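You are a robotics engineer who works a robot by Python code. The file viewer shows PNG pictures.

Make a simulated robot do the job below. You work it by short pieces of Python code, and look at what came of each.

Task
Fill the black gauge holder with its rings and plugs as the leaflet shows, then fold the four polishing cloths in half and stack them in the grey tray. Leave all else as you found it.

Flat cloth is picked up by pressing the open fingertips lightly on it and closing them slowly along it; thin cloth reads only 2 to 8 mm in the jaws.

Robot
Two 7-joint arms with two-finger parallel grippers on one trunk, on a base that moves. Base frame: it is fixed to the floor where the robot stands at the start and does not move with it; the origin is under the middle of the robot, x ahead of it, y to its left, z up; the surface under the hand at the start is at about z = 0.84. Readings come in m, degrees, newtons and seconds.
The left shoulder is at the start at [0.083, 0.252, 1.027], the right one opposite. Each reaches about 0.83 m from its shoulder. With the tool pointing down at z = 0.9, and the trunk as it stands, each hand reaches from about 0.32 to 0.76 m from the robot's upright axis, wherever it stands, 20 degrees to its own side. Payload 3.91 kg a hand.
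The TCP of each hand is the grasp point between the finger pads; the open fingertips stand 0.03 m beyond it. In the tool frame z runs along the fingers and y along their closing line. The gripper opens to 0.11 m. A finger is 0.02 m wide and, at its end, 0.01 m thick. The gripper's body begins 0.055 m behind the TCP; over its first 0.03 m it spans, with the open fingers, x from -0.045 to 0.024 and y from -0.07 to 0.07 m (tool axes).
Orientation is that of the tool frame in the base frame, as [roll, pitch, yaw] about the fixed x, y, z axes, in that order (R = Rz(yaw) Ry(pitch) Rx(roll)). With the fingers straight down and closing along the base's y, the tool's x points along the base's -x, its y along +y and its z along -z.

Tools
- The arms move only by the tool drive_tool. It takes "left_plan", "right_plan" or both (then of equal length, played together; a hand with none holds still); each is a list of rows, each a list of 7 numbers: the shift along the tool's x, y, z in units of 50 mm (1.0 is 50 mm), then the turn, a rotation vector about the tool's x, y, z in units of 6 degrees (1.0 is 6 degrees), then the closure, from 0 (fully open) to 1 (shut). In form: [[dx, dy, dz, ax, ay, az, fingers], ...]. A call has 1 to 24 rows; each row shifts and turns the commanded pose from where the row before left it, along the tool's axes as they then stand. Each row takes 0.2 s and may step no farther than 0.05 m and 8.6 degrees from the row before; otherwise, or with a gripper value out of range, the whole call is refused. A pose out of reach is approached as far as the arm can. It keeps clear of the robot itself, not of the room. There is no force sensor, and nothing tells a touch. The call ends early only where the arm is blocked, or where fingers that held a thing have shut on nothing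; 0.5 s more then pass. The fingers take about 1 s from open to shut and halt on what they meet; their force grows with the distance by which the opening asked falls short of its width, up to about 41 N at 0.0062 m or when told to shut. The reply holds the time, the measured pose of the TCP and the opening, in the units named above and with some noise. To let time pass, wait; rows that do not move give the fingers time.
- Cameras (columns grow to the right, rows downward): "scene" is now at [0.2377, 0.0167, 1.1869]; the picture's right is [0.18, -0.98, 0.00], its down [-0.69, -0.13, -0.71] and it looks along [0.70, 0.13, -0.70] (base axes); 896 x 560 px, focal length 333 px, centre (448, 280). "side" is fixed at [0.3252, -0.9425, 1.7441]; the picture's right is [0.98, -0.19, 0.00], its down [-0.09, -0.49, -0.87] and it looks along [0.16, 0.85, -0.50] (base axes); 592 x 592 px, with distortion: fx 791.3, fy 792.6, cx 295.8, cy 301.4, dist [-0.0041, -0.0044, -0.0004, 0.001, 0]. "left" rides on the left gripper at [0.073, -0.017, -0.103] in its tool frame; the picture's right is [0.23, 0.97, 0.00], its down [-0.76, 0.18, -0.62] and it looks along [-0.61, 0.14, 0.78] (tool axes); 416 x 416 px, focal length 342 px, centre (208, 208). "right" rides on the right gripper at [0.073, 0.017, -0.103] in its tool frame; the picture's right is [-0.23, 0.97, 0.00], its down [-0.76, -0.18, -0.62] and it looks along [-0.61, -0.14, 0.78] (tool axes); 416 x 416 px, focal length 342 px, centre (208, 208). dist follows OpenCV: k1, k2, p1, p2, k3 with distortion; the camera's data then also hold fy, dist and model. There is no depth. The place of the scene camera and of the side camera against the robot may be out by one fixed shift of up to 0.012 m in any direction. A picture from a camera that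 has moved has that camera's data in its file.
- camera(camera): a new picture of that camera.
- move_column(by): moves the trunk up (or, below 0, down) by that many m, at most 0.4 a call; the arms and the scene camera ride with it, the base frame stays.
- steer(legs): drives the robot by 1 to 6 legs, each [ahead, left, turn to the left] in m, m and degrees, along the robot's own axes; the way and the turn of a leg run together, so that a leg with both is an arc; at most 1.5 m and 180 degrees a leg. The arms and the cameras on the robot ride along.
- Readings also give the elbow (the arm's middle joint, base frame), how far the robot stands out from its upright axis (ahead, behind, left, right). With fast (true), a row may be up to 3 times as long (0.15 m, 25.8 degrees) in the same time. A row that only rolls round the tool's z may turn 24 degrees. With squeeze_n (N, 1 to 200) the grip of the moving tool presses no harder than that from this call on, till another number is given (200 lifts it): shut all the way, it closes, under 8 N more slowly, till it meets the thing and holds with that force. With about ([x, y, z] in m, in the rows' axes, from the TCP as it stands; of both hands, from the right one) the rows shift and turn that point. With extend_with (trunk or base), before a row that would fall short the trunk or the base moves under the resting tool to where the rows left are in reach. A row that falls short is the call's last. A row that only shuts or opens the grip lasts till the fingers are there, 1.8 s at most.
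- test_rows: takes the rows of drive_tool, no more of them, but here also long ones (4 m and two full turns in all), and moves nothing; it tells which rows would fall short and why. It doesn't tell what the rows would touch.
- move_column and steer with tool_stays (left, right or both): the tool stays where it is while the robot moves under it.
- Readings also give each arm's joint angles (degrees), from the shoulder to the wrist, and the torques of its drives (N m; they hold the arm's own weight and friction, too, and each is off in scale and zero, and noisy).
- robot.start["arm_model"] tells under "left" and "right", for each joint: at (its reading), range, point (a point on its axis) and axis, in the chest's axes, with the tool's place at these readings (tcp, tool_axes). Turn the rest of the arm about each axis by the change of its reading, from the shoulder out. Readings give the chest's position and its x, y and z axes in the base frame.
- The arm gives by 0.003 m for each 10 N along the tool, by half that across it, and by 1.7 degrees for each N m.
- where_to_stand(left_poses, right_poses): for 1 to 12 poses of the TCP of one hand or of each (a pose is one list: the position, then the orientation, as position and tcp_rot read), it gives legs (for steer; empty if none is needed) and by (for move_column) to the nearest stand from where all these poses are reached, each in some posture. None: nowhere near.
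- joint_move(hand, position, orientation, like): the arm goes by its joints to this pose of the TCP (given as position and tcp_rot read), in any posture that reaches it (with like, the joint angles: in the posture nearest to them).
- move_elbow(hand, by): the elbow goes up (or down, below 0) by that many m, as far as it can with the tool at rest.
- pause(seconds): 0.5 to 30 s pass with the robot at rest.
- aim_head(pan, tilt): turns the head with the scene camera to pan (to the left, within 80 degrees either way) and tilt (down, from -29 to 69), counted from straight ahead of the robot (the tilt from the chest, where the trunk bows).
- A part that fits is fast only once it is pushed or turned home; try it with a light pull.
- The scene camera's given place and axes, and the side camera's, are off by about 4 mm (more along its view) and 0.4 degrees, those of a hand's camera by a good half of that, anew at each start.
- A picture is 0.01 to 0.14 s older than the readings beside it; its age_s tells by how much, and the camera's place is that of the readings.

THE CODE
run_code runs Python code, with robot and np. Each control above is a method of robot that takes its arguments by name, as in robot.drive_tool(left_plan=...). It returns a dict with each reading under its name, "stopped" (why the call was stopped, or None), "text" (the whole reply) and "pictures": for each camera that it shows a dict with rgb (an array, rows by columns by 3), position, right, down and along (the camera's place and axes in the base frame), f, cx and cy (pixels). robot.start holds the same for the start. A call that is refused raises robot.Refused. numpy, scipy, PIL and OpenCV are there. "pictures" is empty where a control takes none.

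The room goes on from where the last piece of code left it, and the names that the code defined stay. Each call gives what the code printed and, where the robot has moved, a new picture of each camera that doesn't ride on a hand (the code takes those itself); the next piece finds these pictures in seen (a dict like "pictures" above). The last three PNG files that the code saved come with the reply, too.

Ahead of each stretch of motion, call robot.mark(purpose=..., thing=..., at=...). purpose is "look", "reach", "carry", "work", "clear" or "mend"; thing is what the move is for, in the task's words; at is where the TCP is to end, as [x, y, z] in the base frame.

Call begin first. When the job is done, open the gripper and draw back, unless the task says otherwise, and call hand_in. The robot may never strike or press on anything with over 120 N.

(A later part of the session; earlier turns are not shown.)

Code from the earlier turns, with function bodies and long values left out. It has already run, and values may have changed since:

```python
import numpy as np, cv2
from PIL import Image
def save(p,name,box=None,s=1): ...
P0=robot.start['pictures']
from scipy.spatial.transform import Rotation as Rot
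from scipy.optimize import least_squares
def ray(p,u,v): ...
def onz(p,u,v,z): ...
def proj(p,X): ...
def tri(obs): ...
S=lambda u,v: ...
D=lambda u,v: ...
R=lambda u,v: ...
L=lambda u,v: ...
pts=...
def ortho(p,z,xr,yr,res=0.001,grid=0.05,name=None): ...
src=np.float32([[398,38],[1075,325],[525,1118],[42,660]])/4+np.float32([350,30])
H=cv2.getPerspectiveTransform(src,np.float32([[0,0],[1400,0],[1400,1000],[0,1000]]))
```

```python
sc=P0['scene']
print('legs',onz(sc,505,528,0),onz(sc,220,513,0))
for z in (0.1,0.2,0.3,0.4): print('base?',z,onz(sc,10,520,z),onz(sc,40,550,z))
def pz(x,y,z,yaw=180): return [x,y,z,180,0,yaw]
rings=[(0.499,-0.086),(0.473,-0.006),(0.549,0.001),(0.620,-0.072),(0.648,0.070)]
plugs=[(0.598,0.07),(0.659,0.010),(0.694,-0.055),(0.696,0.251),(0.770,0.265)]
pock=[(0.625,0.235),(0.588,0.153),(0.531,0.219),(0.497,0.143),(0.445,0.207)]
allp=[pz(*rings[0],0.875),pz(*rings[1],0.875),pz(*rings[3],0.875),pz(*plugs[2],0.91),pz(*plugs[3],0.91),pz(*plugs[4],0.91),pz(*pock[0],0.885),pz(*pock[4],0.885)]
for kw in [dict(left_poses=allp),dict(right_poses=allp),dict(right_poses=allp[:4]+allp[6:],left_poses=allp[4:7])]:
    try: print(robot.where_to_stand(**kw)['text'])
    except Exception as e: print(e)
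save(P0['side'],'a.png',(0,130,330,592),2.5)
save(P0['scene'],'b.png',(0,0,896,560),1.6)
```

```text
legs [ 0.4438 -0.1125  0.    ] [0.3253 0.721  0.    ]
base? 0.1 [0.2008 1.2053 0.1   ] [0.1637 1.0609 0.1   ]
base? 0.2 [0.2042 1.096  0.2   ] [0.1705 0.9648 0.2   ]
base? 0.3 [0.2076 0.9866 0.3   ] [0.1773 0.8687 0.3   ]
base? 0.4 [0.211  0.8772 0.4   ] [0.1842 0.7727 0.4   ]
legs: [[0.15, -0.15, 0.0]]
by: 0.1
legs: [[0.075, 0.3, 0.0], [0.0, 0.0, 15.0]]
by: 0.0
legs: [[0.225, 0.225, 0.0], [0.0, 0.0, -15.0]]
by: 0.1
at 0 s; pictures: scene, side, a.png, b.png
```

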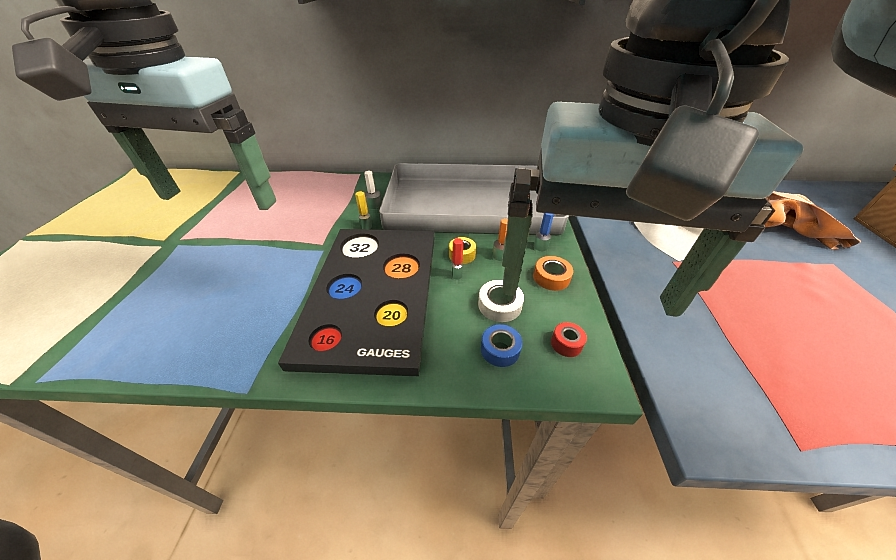

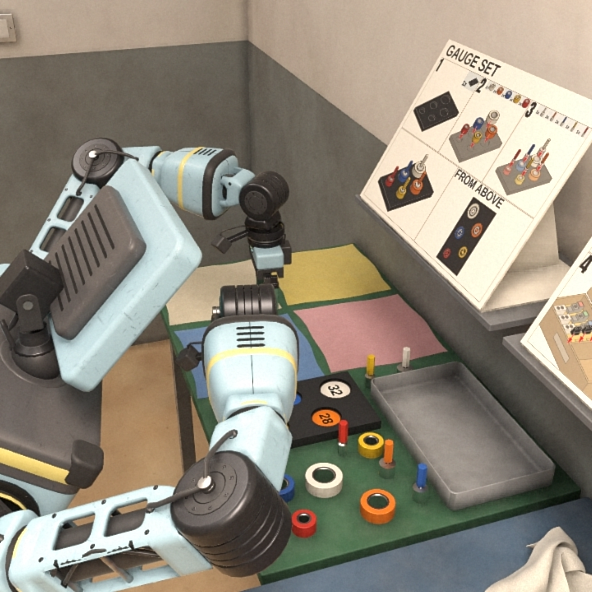

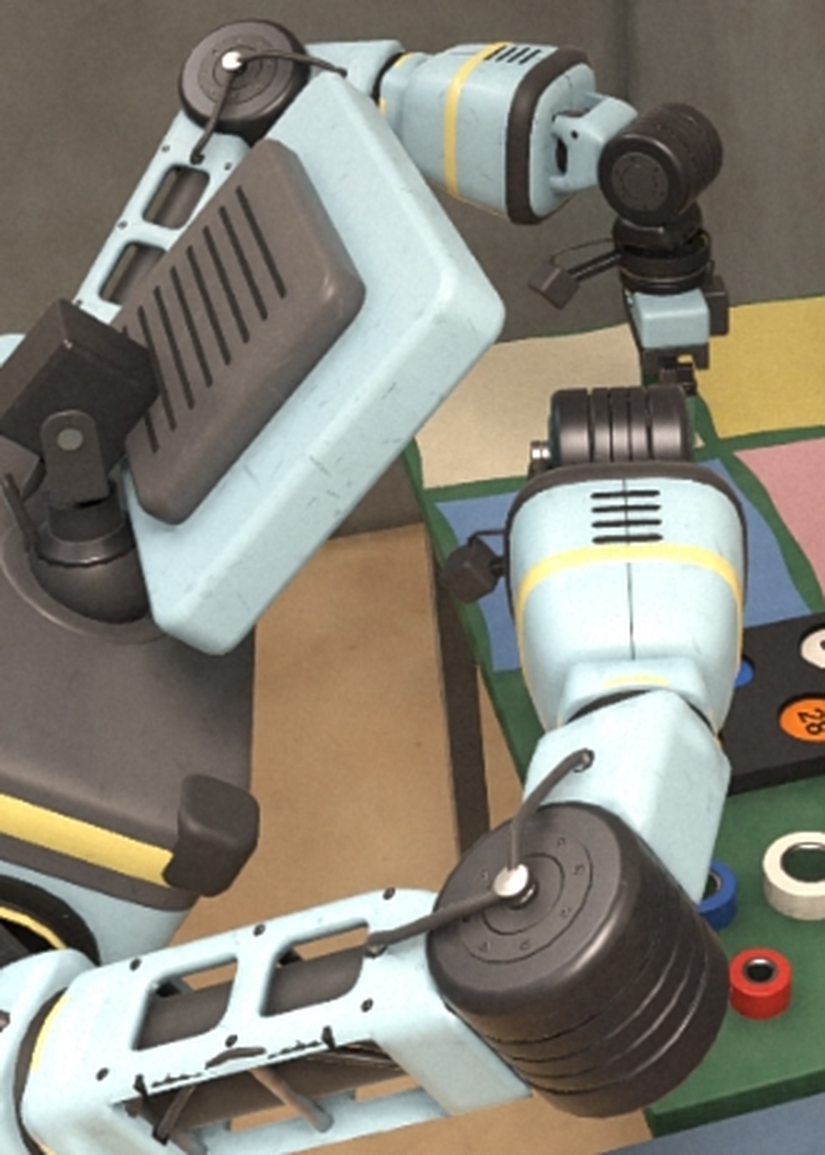

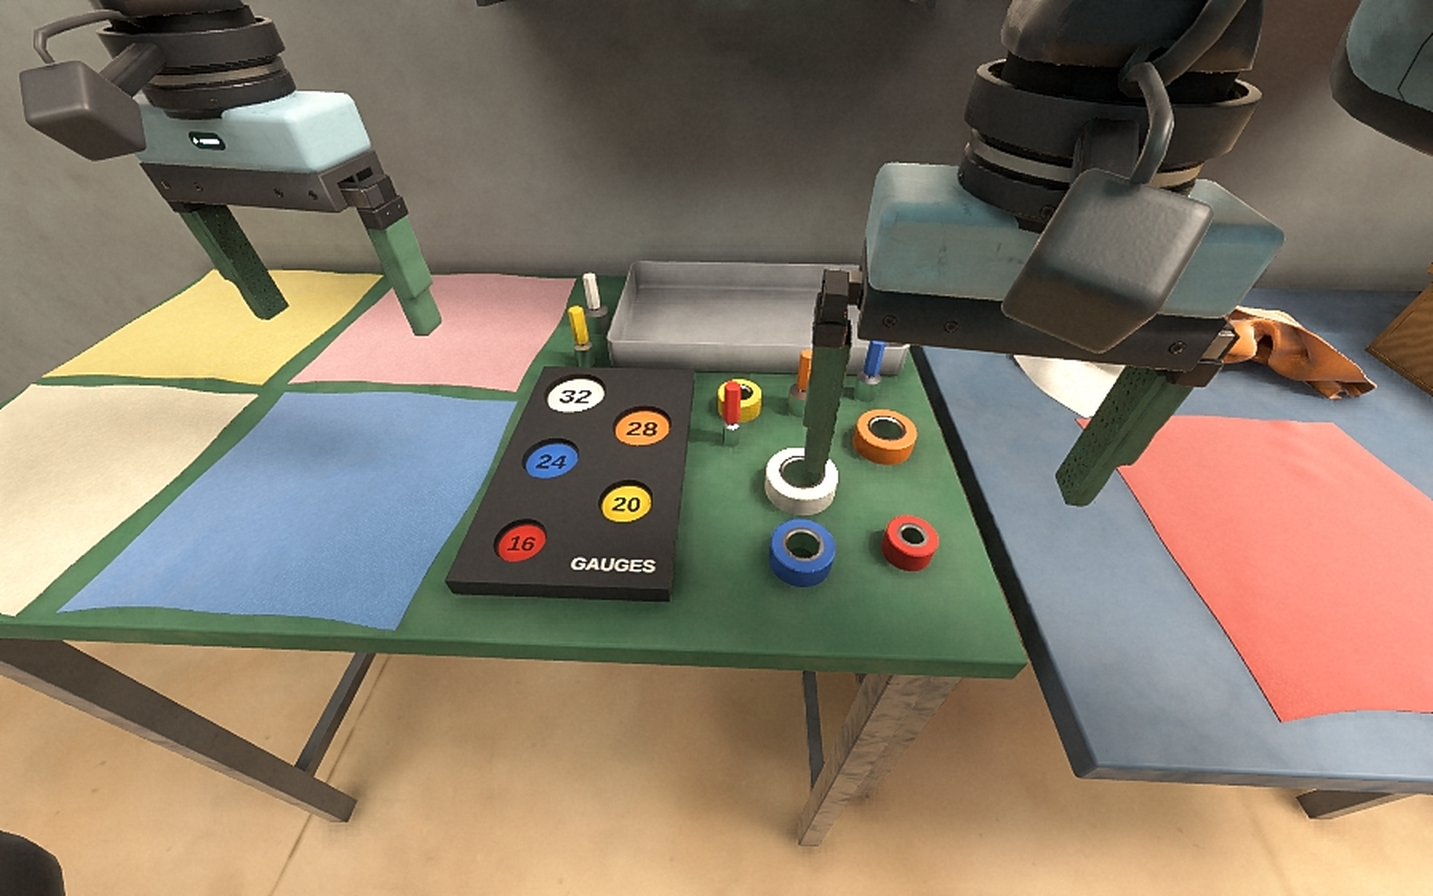

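```python
AM=robot.start['arm_model']
def fk_chest(hand,q,allpts=False):
    m=AM[hand]; Rm=np.eye(3); t=np.zeros(3); P=[]
    for i in range(7):
        a=np.array(m['axis'][i]);a/=np.linalg.norm(a);p=np.array(m['point'][i])
        P.append(Rm@p+t)
        Ri=Rot.from_rotvec(a*np.radians(q[i]-m['at'][i])).as_matrix()
        t=Rm@(p-Ri@p)+t; Rm=Rm@Ri
    T=np.array(m['tool_axes']).T
    if allpts: return Rm@np.array(m['tcp'])+t,Rm@T,np.array(P)
    return Rm@np.array(m['tcp'])+t,Rm@T
C0=np.array(robot.start['chest position']);CA0=np.array(robot.start['chest axes']).T
def chest_at(st):
    Rz=Rot.from_euler('z',st[2],degrees=True).as_matrix()
    return Rz@C0+np.array([st[0],st[1],0]),Rz@CA0
for h in ('left','right'):
    p,Rm=fk_chest(h,AM[h]['at']); print(CA0@p+C0,Rot.from_matrix(CA0@Rm).as_euler('xyz',degrees=True))
def RPY(r): return Rot.from_euler('xyz',r,degrees=True).as_matrix()
def ik(hand,st,pos,Rt,q0=None):
    c,A=chest_at(st); pc=A.T@(np.array(pos)-c); Rc=A.T@Rt
    rg=np.array(AM[hand]['range']); q0=np.array(AM[hand]['at'] if q0 is None else q0,float)
    def f(q):
        p,Rm=fk_chest(hand,q)
        return np.r_[(p-pc)*1000,Rot.from_matrix(Rm@Rc.T).as_rotvec()*300,(q-q0)*0.01]
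    s=least_squares(f,np.clip(q0,rg[:,0]+2.1,rg[:,1]-2.1),bounds=(rg[:,0]+2,rg[:,1]-2),max_nfev=60)
    P=fk_chest(hand,s.x,True)[2]
    return s.x,np.linalg.norm(s.fun[:6]),A@P[3]+c
for st in [(0.06,0.27,12),(0.075,0.3,15),(0.08,0.28,8),(0.10,0.25,8)]:
    print(st)
    for p in allp:
        q,e,el=ik('right',st,p[:3],RPY([180,0,180+st[2]]))
        print('  ',p[:3],q.round(0),round(e,1),el.round(2))
print(onz(P0['side'],130,345,0), onz(P0['side'],355,244,0.836),onz(P0['side'],578,490,0.836))
```

```text
[0.5093 0.3282 1.0269] [-179.7266    0.3481  179.978 ]
[ 0.4278 -0.0614  1.0261] [179.9433  -0.1033 179.8982]
(0.06, 0.27, 12)
   [0.499, -0.086, 0.875] [ 138.   95.  -96.  129.  -86.   97. -146.] 0.0 [ 0.27 -0.29  1.03]
   [0.473, -0.006, 0.875] [ 138.   86.  -96.  138.  -83.   94. -127.] 0.0 [ 0.32 -0.27  1.04]
   [0.62, -0.072, 0.875] [ 137.   76.  -99.  104.  -86.   93. -152.] 0.0 [ 0.37 -0.25  1.05]
   [0.694, -0.055, 0.91] [ 139.   63.  -98.   84.  -84.   95. -158.] 0.0 [ 0.42 -0.2   1.07]
   [0.696, 0.251, 0.91] [ 136.   24.  -97.   73.  -79.   91. -131.] 0.0 [ 0.52 -0.    1.09]
   [0.77, 0.265, 0.91] [ 134.    9.  -98.   39.  -79.   93. -151.] 0.0 [0.52 0.08 1.08]
   [0.625, 0.235, 0.885] [ 135.   33.  -97.   95.  -81.   88. -118.] 0.0 [ 0.51 -0.05  1.08]
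   [0.445, 0.207, 0.885] [138.  41. -94. 134. -79.  86. -88.] 0.0 [ 0.49 -0.1   1.09]
(0.075, 0.3, 15)
   [0.499, -0.086, 0.875] [ 139.  106.  -94.  130.  -87.  100. -156.] 0.0 [ 0.25 -0.25  1.01]
   [0.473, -0.006, 0.875] [ 139.   99.  -95.  141.  -84.   98. -137.] 0.0 [ 0.29 -0.25  1.02]
   [0.62, -0.072, 0.875] [ 138.   86.  -98.  107.  -87.   95. -159.] 0.0 [ 0.36 -0.23  1.04]
   [0.694, -0.055, 0.91] [ 140.   73.  -98.   89.  -85.   97. -163.] 0.0 [ 0.42 -0.19  1.06]
   [0.696, 0.251, 0.91] [ 137.   36.  -97.   85.  -80.   91. -131.] 0.0 [ 0.54 -0.01  1.09]
   [0.77, 0.265, 0.91] [ 135.   25.  -98.   60.  -80.   92. -145.] 0.0 [0.55 0.05 1.08]
   [0.625, 0.235, 0.885] [ 136.   44.  -97.  105.  -82.   89. -119.] 0.0 [ 0.52 -0.06  1.08]
   [0.445, 0.207, 0.885] [137.  51. -93. 142. -79.  88. -90.] 2.4 [ 0.5  -0.1   1.08]
(0.08, 0.28, 8)
   [0.499, -0.086, 0.875] [ 138.   91.  -96.  129.  -85.   96. -142.] 0.0 [ 0.27 -0.29  1.03]
   [0.473, -0.006, 0.875] [ 138.   82.  -96.  139.  -83.   94. -123.] 0.0 [ 0.32 -0.27  1.04]
   [0.62, -0.072, 0.875] [ 137.   72.  -99.  105.  -85.   92. -148.] 0.0 [ 0.37 -0.25  1.05]
   [0.694, -0.055, 0.91] [ 139.   59.  -98.   85.  -83.   95. -154.] 0.0 [ 0.42 -0.2   1.07]
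   [0.696, 0.251, 0.91] [ 136.   21.  -97.   75.  -79.   91. -127.] 0.0 [ 0.52 -0.    1.09]
   [0.77, 0.265, 0.91] [ 134.    7.  -98.   42.  -78.   93. -145.] 0.0 [0.53 0.08 1.08]
   [0.625, 0.235, 0.885] [ 135.   29.  -97.   96.  -80.   88. -114.] 0.0 [ 0.51 -0.05  1.08]
   [0.445, 0.207, 0.885] [138.  38. -94. 135. -79.  86. -83.] 0.0 [ 0.49 -0.1   1.09]
(0.1, 0.25, 8)
   [0.499, -0.086, 0.875] [ 139.   90.  -96.  135.  -84.   96. -135.] 0.0 [ 0.29 -0.31  1.03]
   [0.473, -0.006, 0.875] [ 133.   78.  -90.  142.  -82.   94. -115.] 5.9 [ 0.36 -0.29  1.04]
   [0.62, -0.072, 0.875] [ 137.   72.  -99.  111.  -85.   92. -141.] 0.0 [ 0.39 -0.27  1.05]
   [0.694, -0.055, 0.91] [ 139.   60.  -98.   92.  -83.   95. -147.] 0.0 [ 0.44 -0.23  1.07]
   [0.696, 0.251, 0.91] [ 136.   18.  -96.   76.  -78.   90. -122.] 0.0 [ 0.54 -0.02  1.09]
   [0.77, 0.265, 0.91] [ 134.    5.  -98.   46.  -78.   92. -140.] 0.0 [0.54 0.06 1.08]
   [0.625, 0.235, 0.885] [ 136.   26.  -97.   98.  -80.   87. -109.] 0.0 [ 0.54 -0.06  1.09]
   [0.445, 0.207, 0.885] [138.  31. -93. 135. -79.  84. -77.] 0.0 [ 0.53 -0.09  1.1 ]
[0.1664 1.7964 0.    ] [0.825  0.8624 0.836 ] [ 0.9534 -0.087   0.836 ]
at 0 s; pictures: none, as the robot has not moved
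```

```python
th=np.radians(7.8); U=np.array([np.cos(th),np.sin(th),0]); V=np.array([-np.sin(th),np.cos(th),0])
Wp=np.array([0.9534,-0.087,0.836])
def onplane(p,u,v,P,n):
    o,d=ray(p,u,v); return o+d*((P-o)@n)/(d@n)
for uv in [(585,3),(300,3),(310,1)]: print(uv,onplane(sc,*uv,Wp,U))
for z in (1.10,1.13,1.15,1.17):
    for uv in [(489.5,326),(357,195),(504,338)]:
        X=onz(P0['side'],*uv,z); print(z,uv,X,'from wall',(Wp-X)@U)
save(sc,'a.png',(270,0,640,60),4)
save(P0['side'],'b.png',(440,260,592,420),6)
```

```text
(585, 3) [ 0.9513 -0.0717  1.1266]
(300, 3) [0.8888 0.3846 1.1247]
(310, 1) [0.8912 0.3674 1.1273]
1.1 (489.5, 326) [0.8114 0.0199 1.1   ] from wall 0.12616443137559868
1.1 (357, 195) [0.7427 0.5655 1.1   ] from wall 0.12016849254296458
1.1 (504, 338) [ 0.8194 -0.0163  1.1   ] from wall 0.12319185742733849
1.13 (489.5, 326) [ 0.7888 -0.0249  1.13  ] from wall 0.1546846006455617
1.13 (357, 195) [0.7233 0.4953 1.13  ] from wall 0.14896793236870928
1.13 (504, 338) [ 0.7964 -0.0594  1.13  ] from wall 0.1518504791401641
1.15 (489.5, 326) [ 0.7737 -0.0548  1.15  ] from wall 0.17369804682553716
1.15 (357, 195) [0.7103 0.4484 1.15  ] from wall 0.16816755891920587
1.15 (504, 338) [ 0.781  -0.0882  1.15  ] from wall 0.17095622694871462
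1.17 (489.5, 326) [ 0.7586 -0.0846  1.17  ] from wall 0.19271149300551266
1.17 (357, 195) [0.6974 0.4016 1.17  ] from wall 0.18736718546970255
1.17 (504, 338) [ 0.7657 -0.1169  1.17  ] from wall 0.19006197475726527
at 0 s; pictures: a.png, b.png
```

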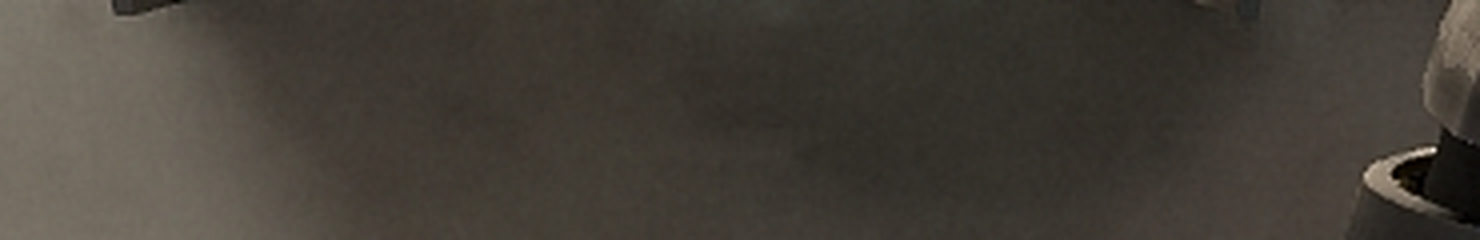

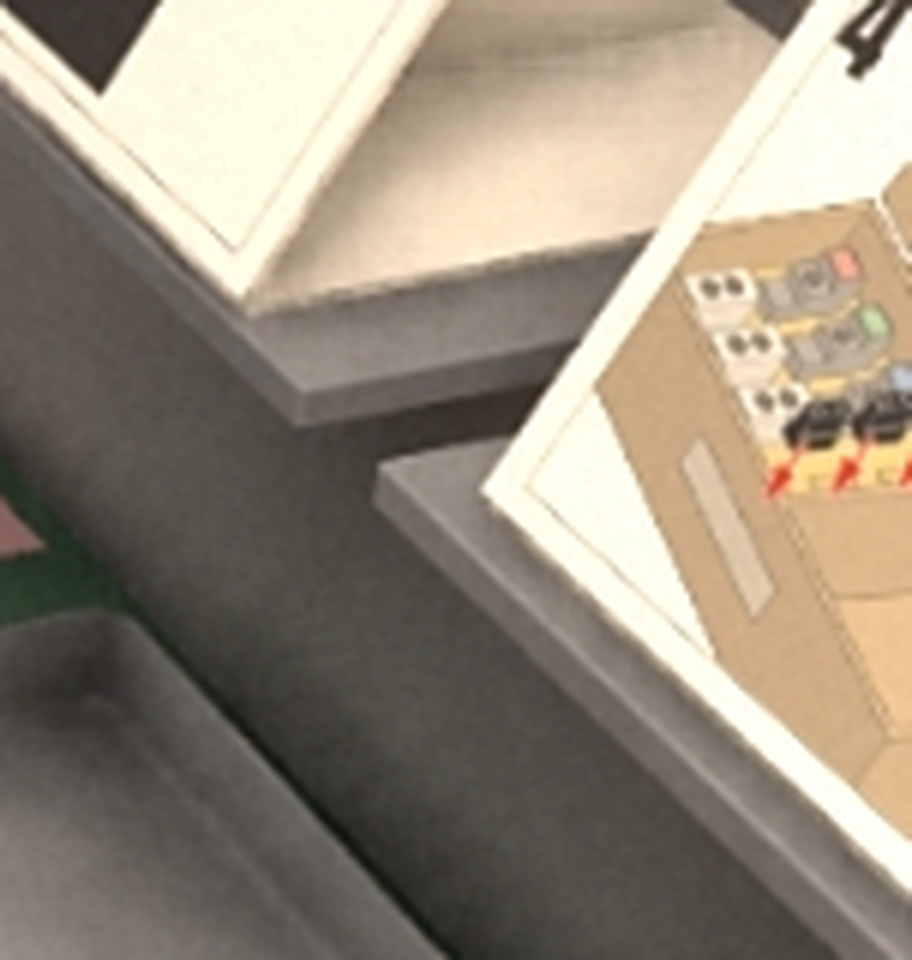

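```python
robot.mark(purpose="reach",thing="gauge rings",at=[0.49,0.30,1.026])
r=robot.steer(legs=[[0.088,0.262,12]])
print(r['text'])
robot.mark(purpose="look",thing="gauge holder, rings and plugs",at=list(map(float,r['right_position'])))
r=robot.aim_head(pan=-28,tilt=33)
print(r['text'])
```

```text
clock: 3.0
left_position: [0.4902, 0.6961, 1.0271]
left_tcp_rot: [-179.7, 0.4, -168.1]
left_opening: 0.11
left_joint angles: [1.2, 134.5, 41.5, 96.3, 125.8, -85.2, 32.8]
left_joint torques: [13.66, 7.89, 5.03, -1.9, 0.12, -0.05, -0.12]
left_elbow: [0.1929, 0.7842, 1.223]
right_position: [0.4911, 0.2979, 1.0261]
right_tcp_rot: [179.9, -0.1, -168.2]
right_opening: 0.11
right_joint angles: [149.2, 23.9, -85.6, 105.1, -63.9, 97.5, -96.1]
right_joint torques: [14.81, 0.69, 7.5, -3.25, -0.06, -0.21, -0.16]
right_elbow: [0.4949, -0.0059, 1.1629]
trunk travel left (down, up): [-0.288, 0.226]
robot x, y, heading: [0.0634, 0.2704, 11.9]
stands out: [0.56, 0.32, 0.56, 0.42]
chest position: [0.125, 0.2833, 1.0387]
chest axes: [[0.8087, 0.1716, -0.5627], [-0.2072, 0.9783, 0.0005], [0.5505, 0.1162, 0.8267]]
head pan, tilt: [10.5, 44.8]
clock: 4.5
left_position: [0.4901, 0.6972, 1.027]
left_tcp_rot: [-179.7, 0.3, -168.1]
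left_opening: 0.11
left_joint angles: [1.2, 134.5, 41.5, 96.4, 125.8, -85.2, 32.8]
left_joint torques: [13.35, 7.83, 5.42, -1.99, 0.17, 0.0, -0.11]
left_elbow: [0.1929, 0.7842, 1.223]
right_position: [0.4912, 0.2988, 1.026]
right_tcp_rot: [179.9, -0.1, -168.1]
right_opening: 0.11
right_joint angles: [149.2, 23.9, -85.6, 105.1, -63.9, 97.5, -96.1]
right_joint torques: [15.15, 0.34, 7.65, -3.25, -0.14, -0.15, -0.16]
right_elbow: [0.4949, -0.0052, 1.1631]
trunk travel left (down, up): [-0.288, 0.226]
robot x, y, heading: [0.0634, 0.2707, 11.9]
stands out: [0.56, 0.32, 0.56, 0.41]
chest position: [0.125, 0.284, 1.0388]
chest axes: [[0.8087, 0.1714, -0.5627], [-0.2074, 0.9783, 0.0], [0.5505, 0.1167, 0.8267]]
head pan, tilt: [-28.1, 32.9]
at 4 s; pictures: scene, side
```

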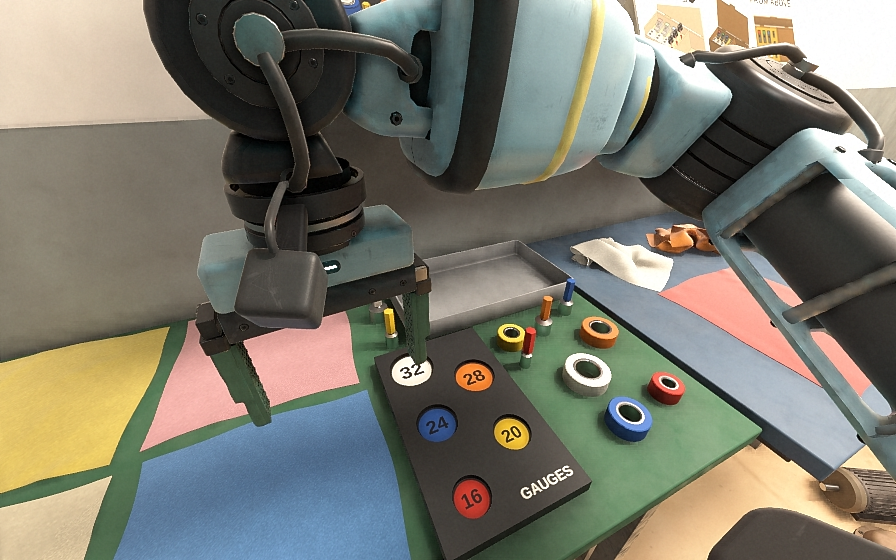

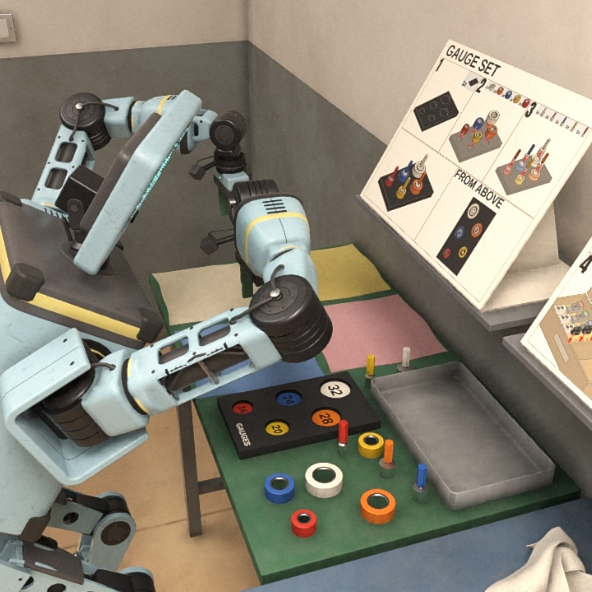

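```python
def grab(cam,n=4):
    acc=None;ps=[]
    for i in range(n):
        rr=robot.camera(camera=cam); p=rr['pictures'][cam]; ps.append(p)
        acc=p['rgb'].astype(np.float32) if acc is None else acc+p['rgb']
    o=dict(ps[-1]); o['f32']=acc/n; o['rgb']=np.clip(acc/n+0.5,0,255).astype(np.uint8)
    for k in ('position','right','down','along'): o[k]=np.mean([q[k] for q in ps],0)
    o['spread']=np.std([q['position'] for q in ps],0); o['r']=rr
    return o
sc1=grab('scene');sd1=grab('side');rh1=grab('right')
print(sc1['spread'],rh1['spread'],rh1['r'].keys(),rh1['r']['clock'])
save(sc1,'a.png',(360,270,700,530),4)
save(sd1,'b.png',(210,340,450,550),5)
save(rh1,'c.png',None,2.5)
```

```text
Traceback (most recent call last):
  File "code9", line 12, in <module>
    print(sc1['spread'],rh1['spread'],rh1['r'].keys(),rh1['r']['clock'])
                                                      ~~~~~~~~^^^^^^^^^
KeyError: 'clock'
at 4 s; pictures: none, as the robot has not moved
```

```python
print(sc1['spread'],rh1['spread'],rh1['r'].keys(),rh1['r']['text'])
save(sc1,'a.png',(360,270,700,530),4)
save(sd1,'b.png',(210,340,450,550),5)
save(rh1,'c.png',None,2.5)
```

```text
[0. 0. 0.] [0. 0. 0.] dict_keys(['stopped', 'text', 'taken', 'pictures']) taken
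at 4 s; pictures: a.png, b.png, c.png
```

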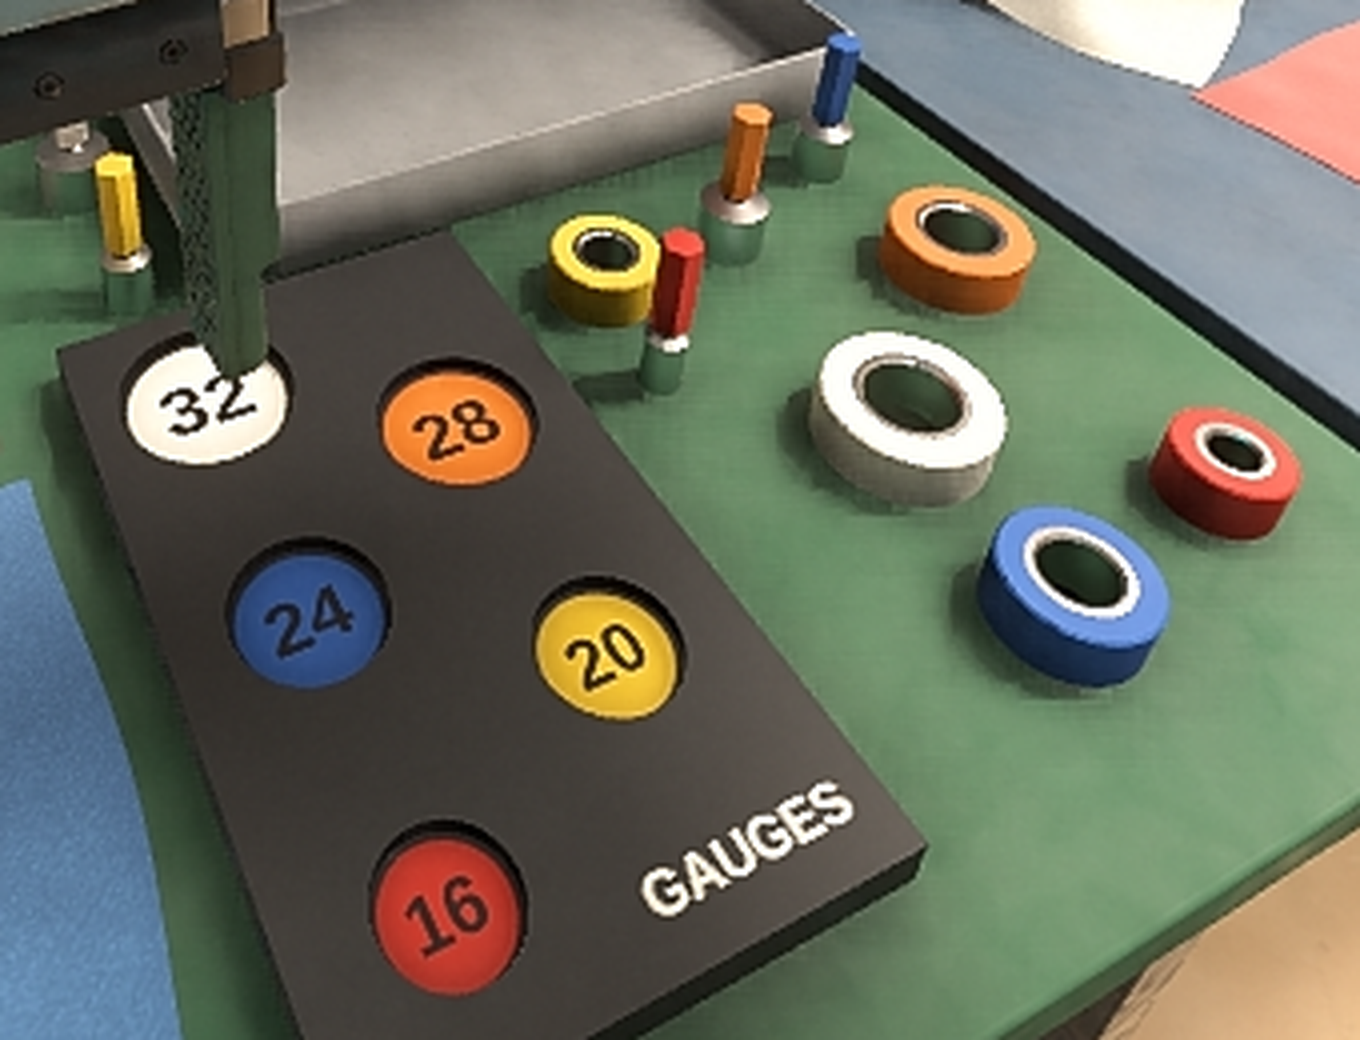

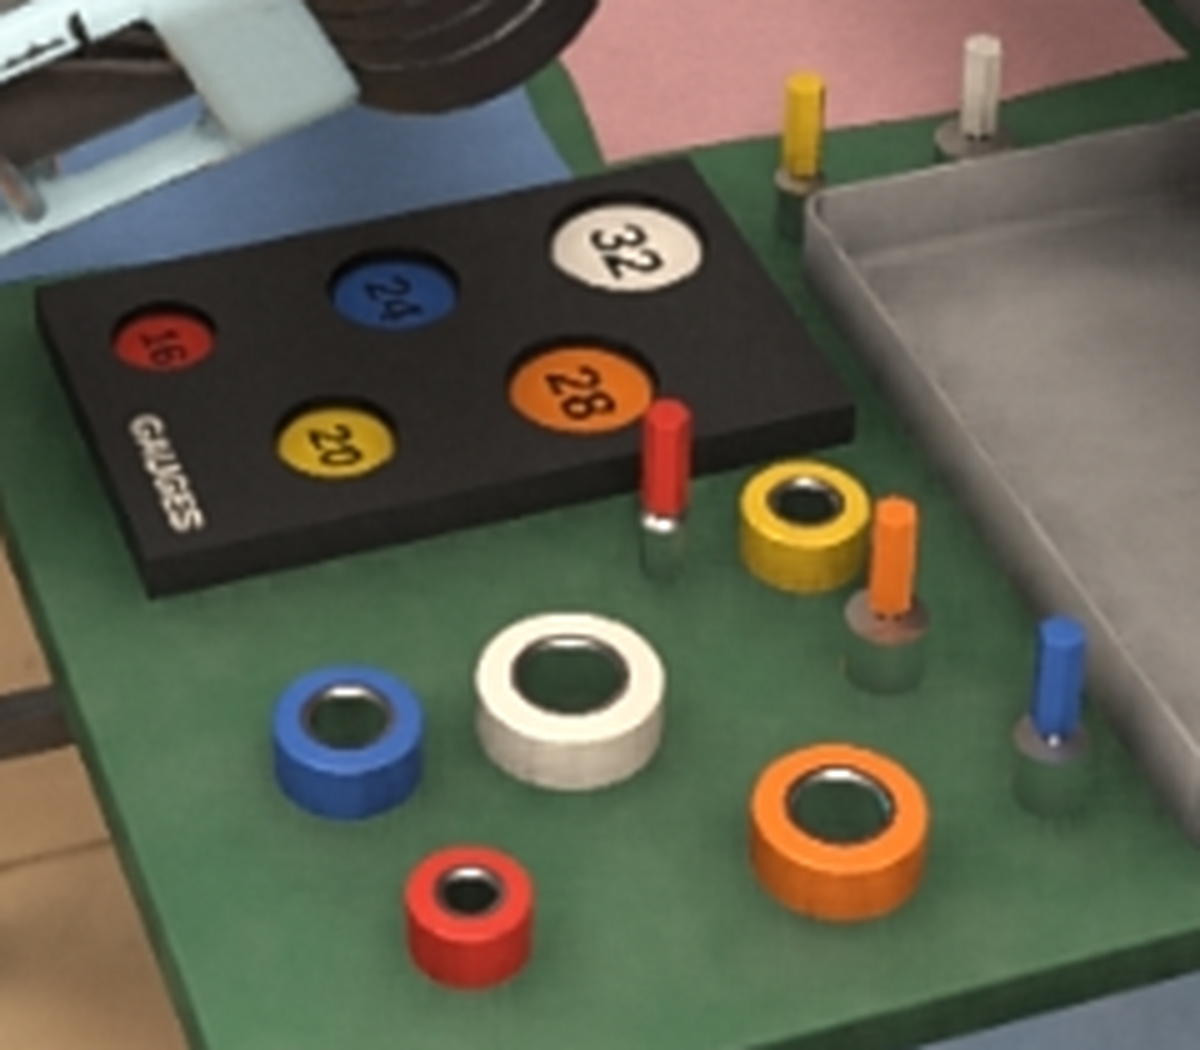

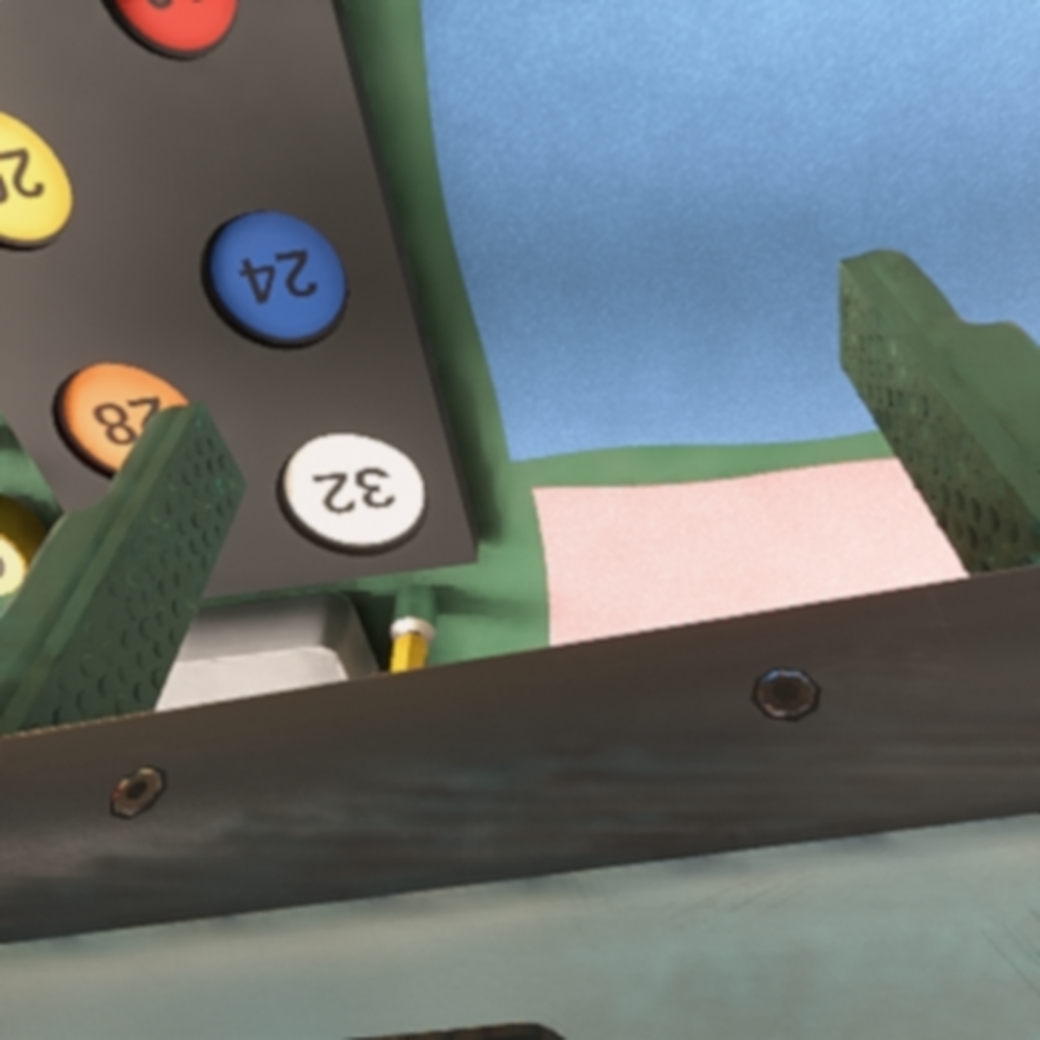

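```python
from scipy.ndimage import map_coordinates, gaussian_filter
def img32(p): return p['f32'] if 'f32' in p else p['rgb'].astype(np.float32)
def circ(c,r,ang): return np.stack([c[0]+r*np.cos(ang),c[1]+r*np.sin(ang),np.full(len(ang),c[2])],-1)
def onzv(p,uv,z): return np.array([onz(p,u,v,z) for u,v in uv])
def edges(p,c,r,ang,w=3,fn=None,thr=6):
    im=img32(p)
    if fn is not None: im=fn(im)[...,None]
    a=proj(p,circ(c,r,ang)); t=proj(p,circ(c,r,ang+1e-3))-a; n=np.stack([t[:,1],-t[:,0]],-1); n/=np.linalg.norm(n,axis=1)[:,None]
    n*=np.sign(((proj(p,circ(c,r*1.01,ang))-a)*n).sum(1))[:,None]
    s=np.arange(-w-1,w+1.01,0.1); pts=a[:,None]+s[None,:,None]*n[:,None]
    pr=np.stack([map_coordinates(im[...,k],[pts[...,1]-0.5,pts[...,0]-0.5],order=3,mode='nearest') for k in range(im.shape[2])],-1)
    from scipy.ndimage import gaussian_filter1d
    g=gaussian_filter1d(pr,5,axis=1,order=1,mode='nearest')*10
    g=np.linalg.norm(g,axis=-1) if fn is None else -g[...,0]
    g[:,:10]=0;g[:,-10:]=0
    i=g.argmax(1); gm=g.max(1); e=pts[np.arange(len(a)),i]
    H,W=im.shape[:2]
    ok=(gm>thr)&(i>11)&(i<len(s)-12)&(e[:,0]>2)&(e[:,0]<W-2)&(e[:,1]>2)&(e[:,1]<H-2)
    return e[ok],ang[ok]
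def fitc(p,c,r,fixr=False,ws=(5,3,2,1.5),arc=None,fn=None,thr=6):
    c=np.array(c,float); 
    for w in ws:
        a0=np.arctan2(p['position'][1]-c[1],p['position'][0]-c[0])   # 0 = toward camera
        ang=a0+np.radians(np.arange(-180,180,4.) if arc is None else np.concatenate([np.arange(a,b,3.) for a,b in arc]))
        e,_=edges(p,c,r,ang,w,fn,thr)
        if len(e)<8: return None
        X=onzv(p,e,c[2])[:,:2]
        f=lambda q:np.linalg.norm(X-q[:2],axis=1)-(r if fixr else q[2])
        s=least_squares(lambda q:f(q)*1000,[c[0],c[1],r],loss='cauchy',f_scale=0.3,x_scale=1e-3)
        c[:2]=s.x[:2]; r=r if fixr else s.x[2]
    res=f(s.x)
    return dict(c=c,r=r,n=int((abs(res)<0.0005).sum()),N=len(e),rms=float(np.median(abs(res))*1000),e=e)
def draw(p,circles,name,box=None,s=3,pts=None):
    im=Image.fromarray(p['rgb']); box=box or (0,0,im.width,im.height)
    im=np.array(im.crop(box).resize((int((box[2]-box[0])*s),int((box[3]-box[1])*s)),Image.BICUBIC))
    for c,r in circles:
        uv=(proj(p,circ(c,r,np.linspace(0,2*np.pi,48)))-box[:2])*s-0.5
        for q in uv: cv2.circle(im,tuple(int(round(x*16)) for x in q),16,(255,0,255),-1,cv2.LINE_AA,4)
    if pts is not None:
        for q in pts: cv2.circle(im,tuple(int(round(((x-b)*s-0.5)*16)) for x,b in zip(q,box[:2])),20,(0,255,255),-1,cv2.LINE_AA,4)
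    Image.fromarray(im).save(name)
COL=['white','orange','blue','yellow','red']
S1=lambda u,v:(sc1,360+u/4,270+v/4); D1=lambda u,v:(sd1,210+u/5,340+v/5)
init={'white':[S1(911,396),D1(570,676)],'orange':[S1(961,230),D1(840,806)],'blue':[S1(1082,572),D1(348,718)],'yellow':[S1(606,250),D1(806,501)],'red':[S1(1235,450),D1(469,892)]}
rad0=dict(white=.029,orange=.0265,blue=.023,yellow=.021,red=.0185)
for nm,p,j in (('sc1',sc1,0),('sd1',sd1,1)):
  cs=[]
  for k in COL:
    o=init[k][j]; c=onz(*o,0.857); f=fitc(p,c,rad0[k],ws=(2.5,2,1.5))
    print(nm,k,f['c'],round(f['r']*2000,1),f['n'],f['N'],round(f['rms'],2),tri(init[k])); cs.append((f['c'],f['r']))
  draw(p,cs,'a.png' if j==0 else 'b.png',(480,300,700,460) if j==0 else (250,410,410,550),6)
```

```text
sc1 white [0.552 0.002 0.857] 59.8 83 90 0.18 (array([0.5515, 0.0021, 0.8569]), [0.8, 0.8])
sc1 orange [ 0.6208 -0.07    0.857 ] 53.4 81 90 0.19 (array([ 0.6212, -0.0704,  0.8561]), [0.2, 0.2])
sc1 blue [ 0.4789 -0.0045  0.857 ] 46.9 67 90 0.19 (array([ 0.4776, -0.0043,  0.8575]), [1.1, 1.1])
sc1 yellow [0.6481 0.0704 0.857 ] 42.4 71 88 0.19 (array([0.6488, 0.0706, 0.8574]), [0.2, 0.2])
sc1 red [ 0.5026 -0.0853  0.857 ] 37.6 79 90 0.28 (array([ 0.5013, -0.0851,  0.8573]), [1.4, 1.4])
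sd1 white [0.5506 0.001  0.857 ] 60.8 88 90 0.12 (array([0.5515, 0.0021, 0.8569]), [0.8, 0.8])
sd1 orange [ 0.6204 -0.0724  0.857 ] 54.7 80 90 0.16 (array([ 0.6212, -0.0704,  0.8561]), [0.2, 0.2])
sd1 blue [ 0.4764 -0.0047  0.857 ] 48.4 65 90 0.25 (array([ 0.4776, -0.0043,  0.8575]), [1.1, 1.1])
sd1 yellow [0.6484 0.0697 0.857 ] 43.9 75 90 0.25 (array([0.6488, 0.0706, 0.8574]), [0.2, 0.2])
sd1 red [ 0.4999 -0.0862  0.857 ] 38.4 86 90 0.26 (array([ 0.5013, -0.0851,  0.8573]), [1.4, 1.4])
at 4 s; pictures: a.png, b.png
```

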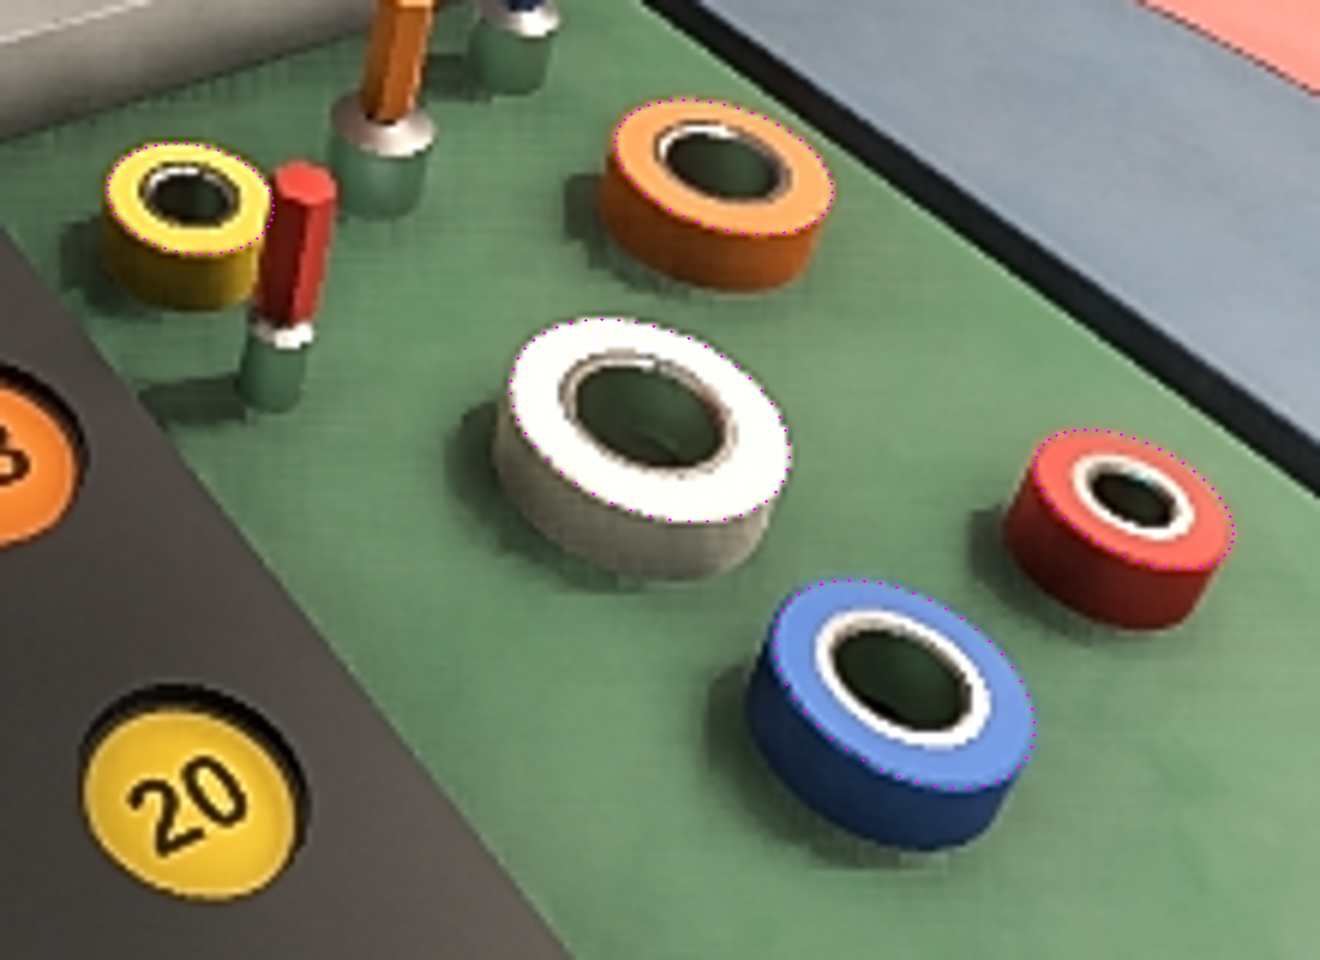

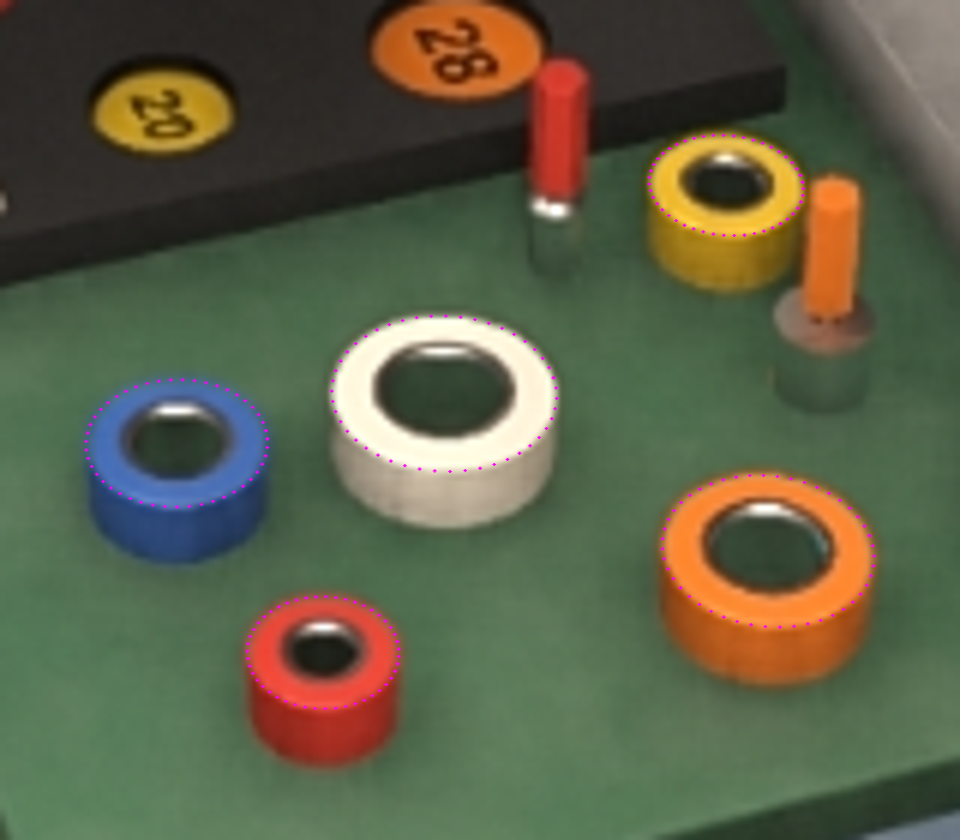

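```python
def bright(im): return im.max(-1)
def dark(im): return -np.log(im.mean(-1)+5)*40
def fit_pocket(p,c,r,dep=0.006,fixr=False,fixd=False,ws=(3,2,1.5,1.2),hide=None):
    c=np.array(c,float)
    for it,w in enumerate(ws):
        a0=np.arctan2(p['position'][1]-c[1],p['position'][0]-c[0])
        near=a0+np.radians(np.arange(-75,76,3.)); far=a0+np.radians(np.arange(115,246,3.))
        e1,_=edges(p,c,r,near,w,bright,8)
        e2,_=edges(p,c-[0,0,dep],r,far,w,bright,8)
        e3,_=edges(p,c,r,a0+np.radians(np.arange(105,256,3.)),w,dark,2)
        if hide is not None: e1,e2,e3=[e[~hide(e)] if len(e) else e for e in (e1,e2,e3)]
        X1=onzv(p,np.r_[e1,e3],c[2])[:,:2]
        o=np.array(p['position']); D2=np.array([ray(p,*e)[1] for e in e2]).reshape(-1,3)
        def f(q):
            rr=r if fixr else q[2]; dd=dep if fixd else q[3]
            X2=(o+D2*((c[2]-dd-o[2])/D2[:,2])[:,None])[:,:2]
            return np.r_[np.linalg.norm(X1-q[:2],axis=1)-rr,np.linalg.norm(X2-q[:2],axis=1)-rr]*1000
        s=least_squares(f,[c[0],c[1],r,dep],loss='cauchy',f_scale=0.3,x_scale=1e-3)
        c[:2]=s.x[:2]; r=r if fixr else s.x[2]; dep=dep if fixd else s.x[3]
    res=f(s.x)
    return dict(c=c,r=r,dep=dep,n=int((abs(res)<0.5).sum()),N=(len(e1),len(e2),len(e3)),rms=float(np.median(abs(res))),e=np.r_[e1,e2,e3])
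pin={'white':[S1(207,398),D1(627,243)],'orange':[S1(458,421),D1(582,384)],'blue':[S1(309,612),D1(394,288)],'yellow':[S1(610,647),D1(336,436)],'red':[S1(449,906),D1(163,335)]}
RAD=dict(white=.030,orange=.027,blue=.024,yellow=.0215,red=.019)
PK={}
for nm,p,j in (('sc1',sc1,0),('sd1',sd1,1)):
  cs=[]
  for k in COL:
    c=onz(*pin[k][j],0.852); f=fit_pocket(p,c,RAD[k]+.001)
    PK[nm,k]=f
    print(nm,k,f['c'],round(f['r']*2000,1),round(f['dep']*1000,1),f['n'],f['N'],round(f['rms'],2),tri(pin[k])); cs.append((f['c'],f['r']))
  draw(p,cs,'a.png' if j==0 else 'b.png',(380,340,540,530) if j==0 else (220,370,370,450),6)
cs=[]
for k in ('white','blue'):
    f=fit_pocket(rh1,PK['sc1',k]['c'],RAD[k]+.001,ws=(6,4,2,1.5)); print('rh',k,f['c'],round(f['r']*2000,1),round(f['dep']*1000,1),f['n'],f['N'],round(f['rms'],2)); cs.append((f['c'],f['r']))
draw(rh1,cs,'c.png',(0,0,220,250),5)
# ring height: bottom edge near side
for k in COL:
    for p,j in ((sc1,0),(sd1,1)):
        f=fitc(p,onz(*init[k][j],0.857),RAD[k],ws=(2.5,2,1.5)); c=f['c']; a0=np.arctan2(p['position'][1]-c[1],p['position'][0]-c[0])
        e,an=edges(p,[c[0],c[1],0.835],f['r'],a0+np.radians(np.arange(-40,41,3.)),3)
        zs=[]
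        for q in e:
            o,d=ray(p,*q); A=d[:2]@d[:2];B=2*d[:2]@(o[:2]-c[:2]);C=(o[:2]-c[:2])@(o[:2]-c[:2])-f['r']**2
            zs.append(o[2]+d[2]*(-B-np.sqrt(max(B*B-4*A*C,0)))/2/A)
        print(k,j,'height',round((0.857-np.median(zs))*1000,1))
```

```text
sc1 white [0.6252 0.2323 0.852 ] 60.9 8.4 81 (43, 29, 38) 0.22 (array([0.6237, 0.2329, 0.8521]), [0.8, 0.8])
sc1 orange [0.5903 0.1527 0.852 ] 54.6 8.0 109 (45, 44, 51) 0.18 (array([0.5887, 0.1531, 0.8528]), [0.2, 0.2])
sc1 blue [0.5348 0.2193 0.852 ] 48.8 9.2 108 (41, 43, 51) 0.16 (array([0.5323, 0.2198, 0.8542]), [0.1, 0.1])
sc1 yellow [0.4998 0.1393 0.852 ] 43.9 8.6 116 (46, 44, 51) 0.14 (array([0.4974, 0.1398, 0.8539]), [0.4, 0.4])
sc1 red [0.448  0.2066 0.852 ] 38.9 10.3 113 (37, 44, 51) 0.14 (array([0.4451, 0.2071, 0.855 ]), [0.8, 0.8])
sd1 white [0.6247 0.2355 0.852 ] 61.2 6.6 101 (50, 44, 51) 0.31 (array([0.6237, 0.2329, 0.8521]), [0.8, 0.8])
sd1 orange [0.5892 0.1552 0.852 ] 55.2 6.9 100 (50, 44, 51) 0.28 (array([0.5887, 0.1531, 0.8528]), [0.2, 0.2])
sd1 blue [0.5331 0.223  0.852 ] 49.2 7.0 121 (49, 44, 51) 0.17 (array([0.5323, 0.2198, 0.8542]), [0.1, 0.1])
sd1 yellow [0.4974 0.1421 0.852 ] 44.1 6.4 124 (51, 44, 51) 0.15 (array([0.4974, 0.1398, 0.8539]), [0.4, 0.4])
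sd1 red [0.4451 0.2104 0.852 ] 39.3 6.4 107 (48, 44, 51) 0.19 (array([0.4451, 0.2071, 0.855 ]), [0.8, 0.8])
rh white [0.6232 0.2287 0.852 ] 61.5 7.7 111 (40, 44, 51) 0.14
rh blue [0.5319 0.2154 0.852 ] 48.8 8.6 108 (37, 44, 51) 0.14
white 0 height 20.0
white 1 height 19.9
orange 0 height 20.5
orange 1 height 19.9
blue 0 height 21.1
blue 1 height 20.2
yellow 0 height 20.3
yellow 1 height 20.0
red 0 height 20.9
red 1 height 20.0
at 4 s; pictures: a.png, b.png, c.png
```

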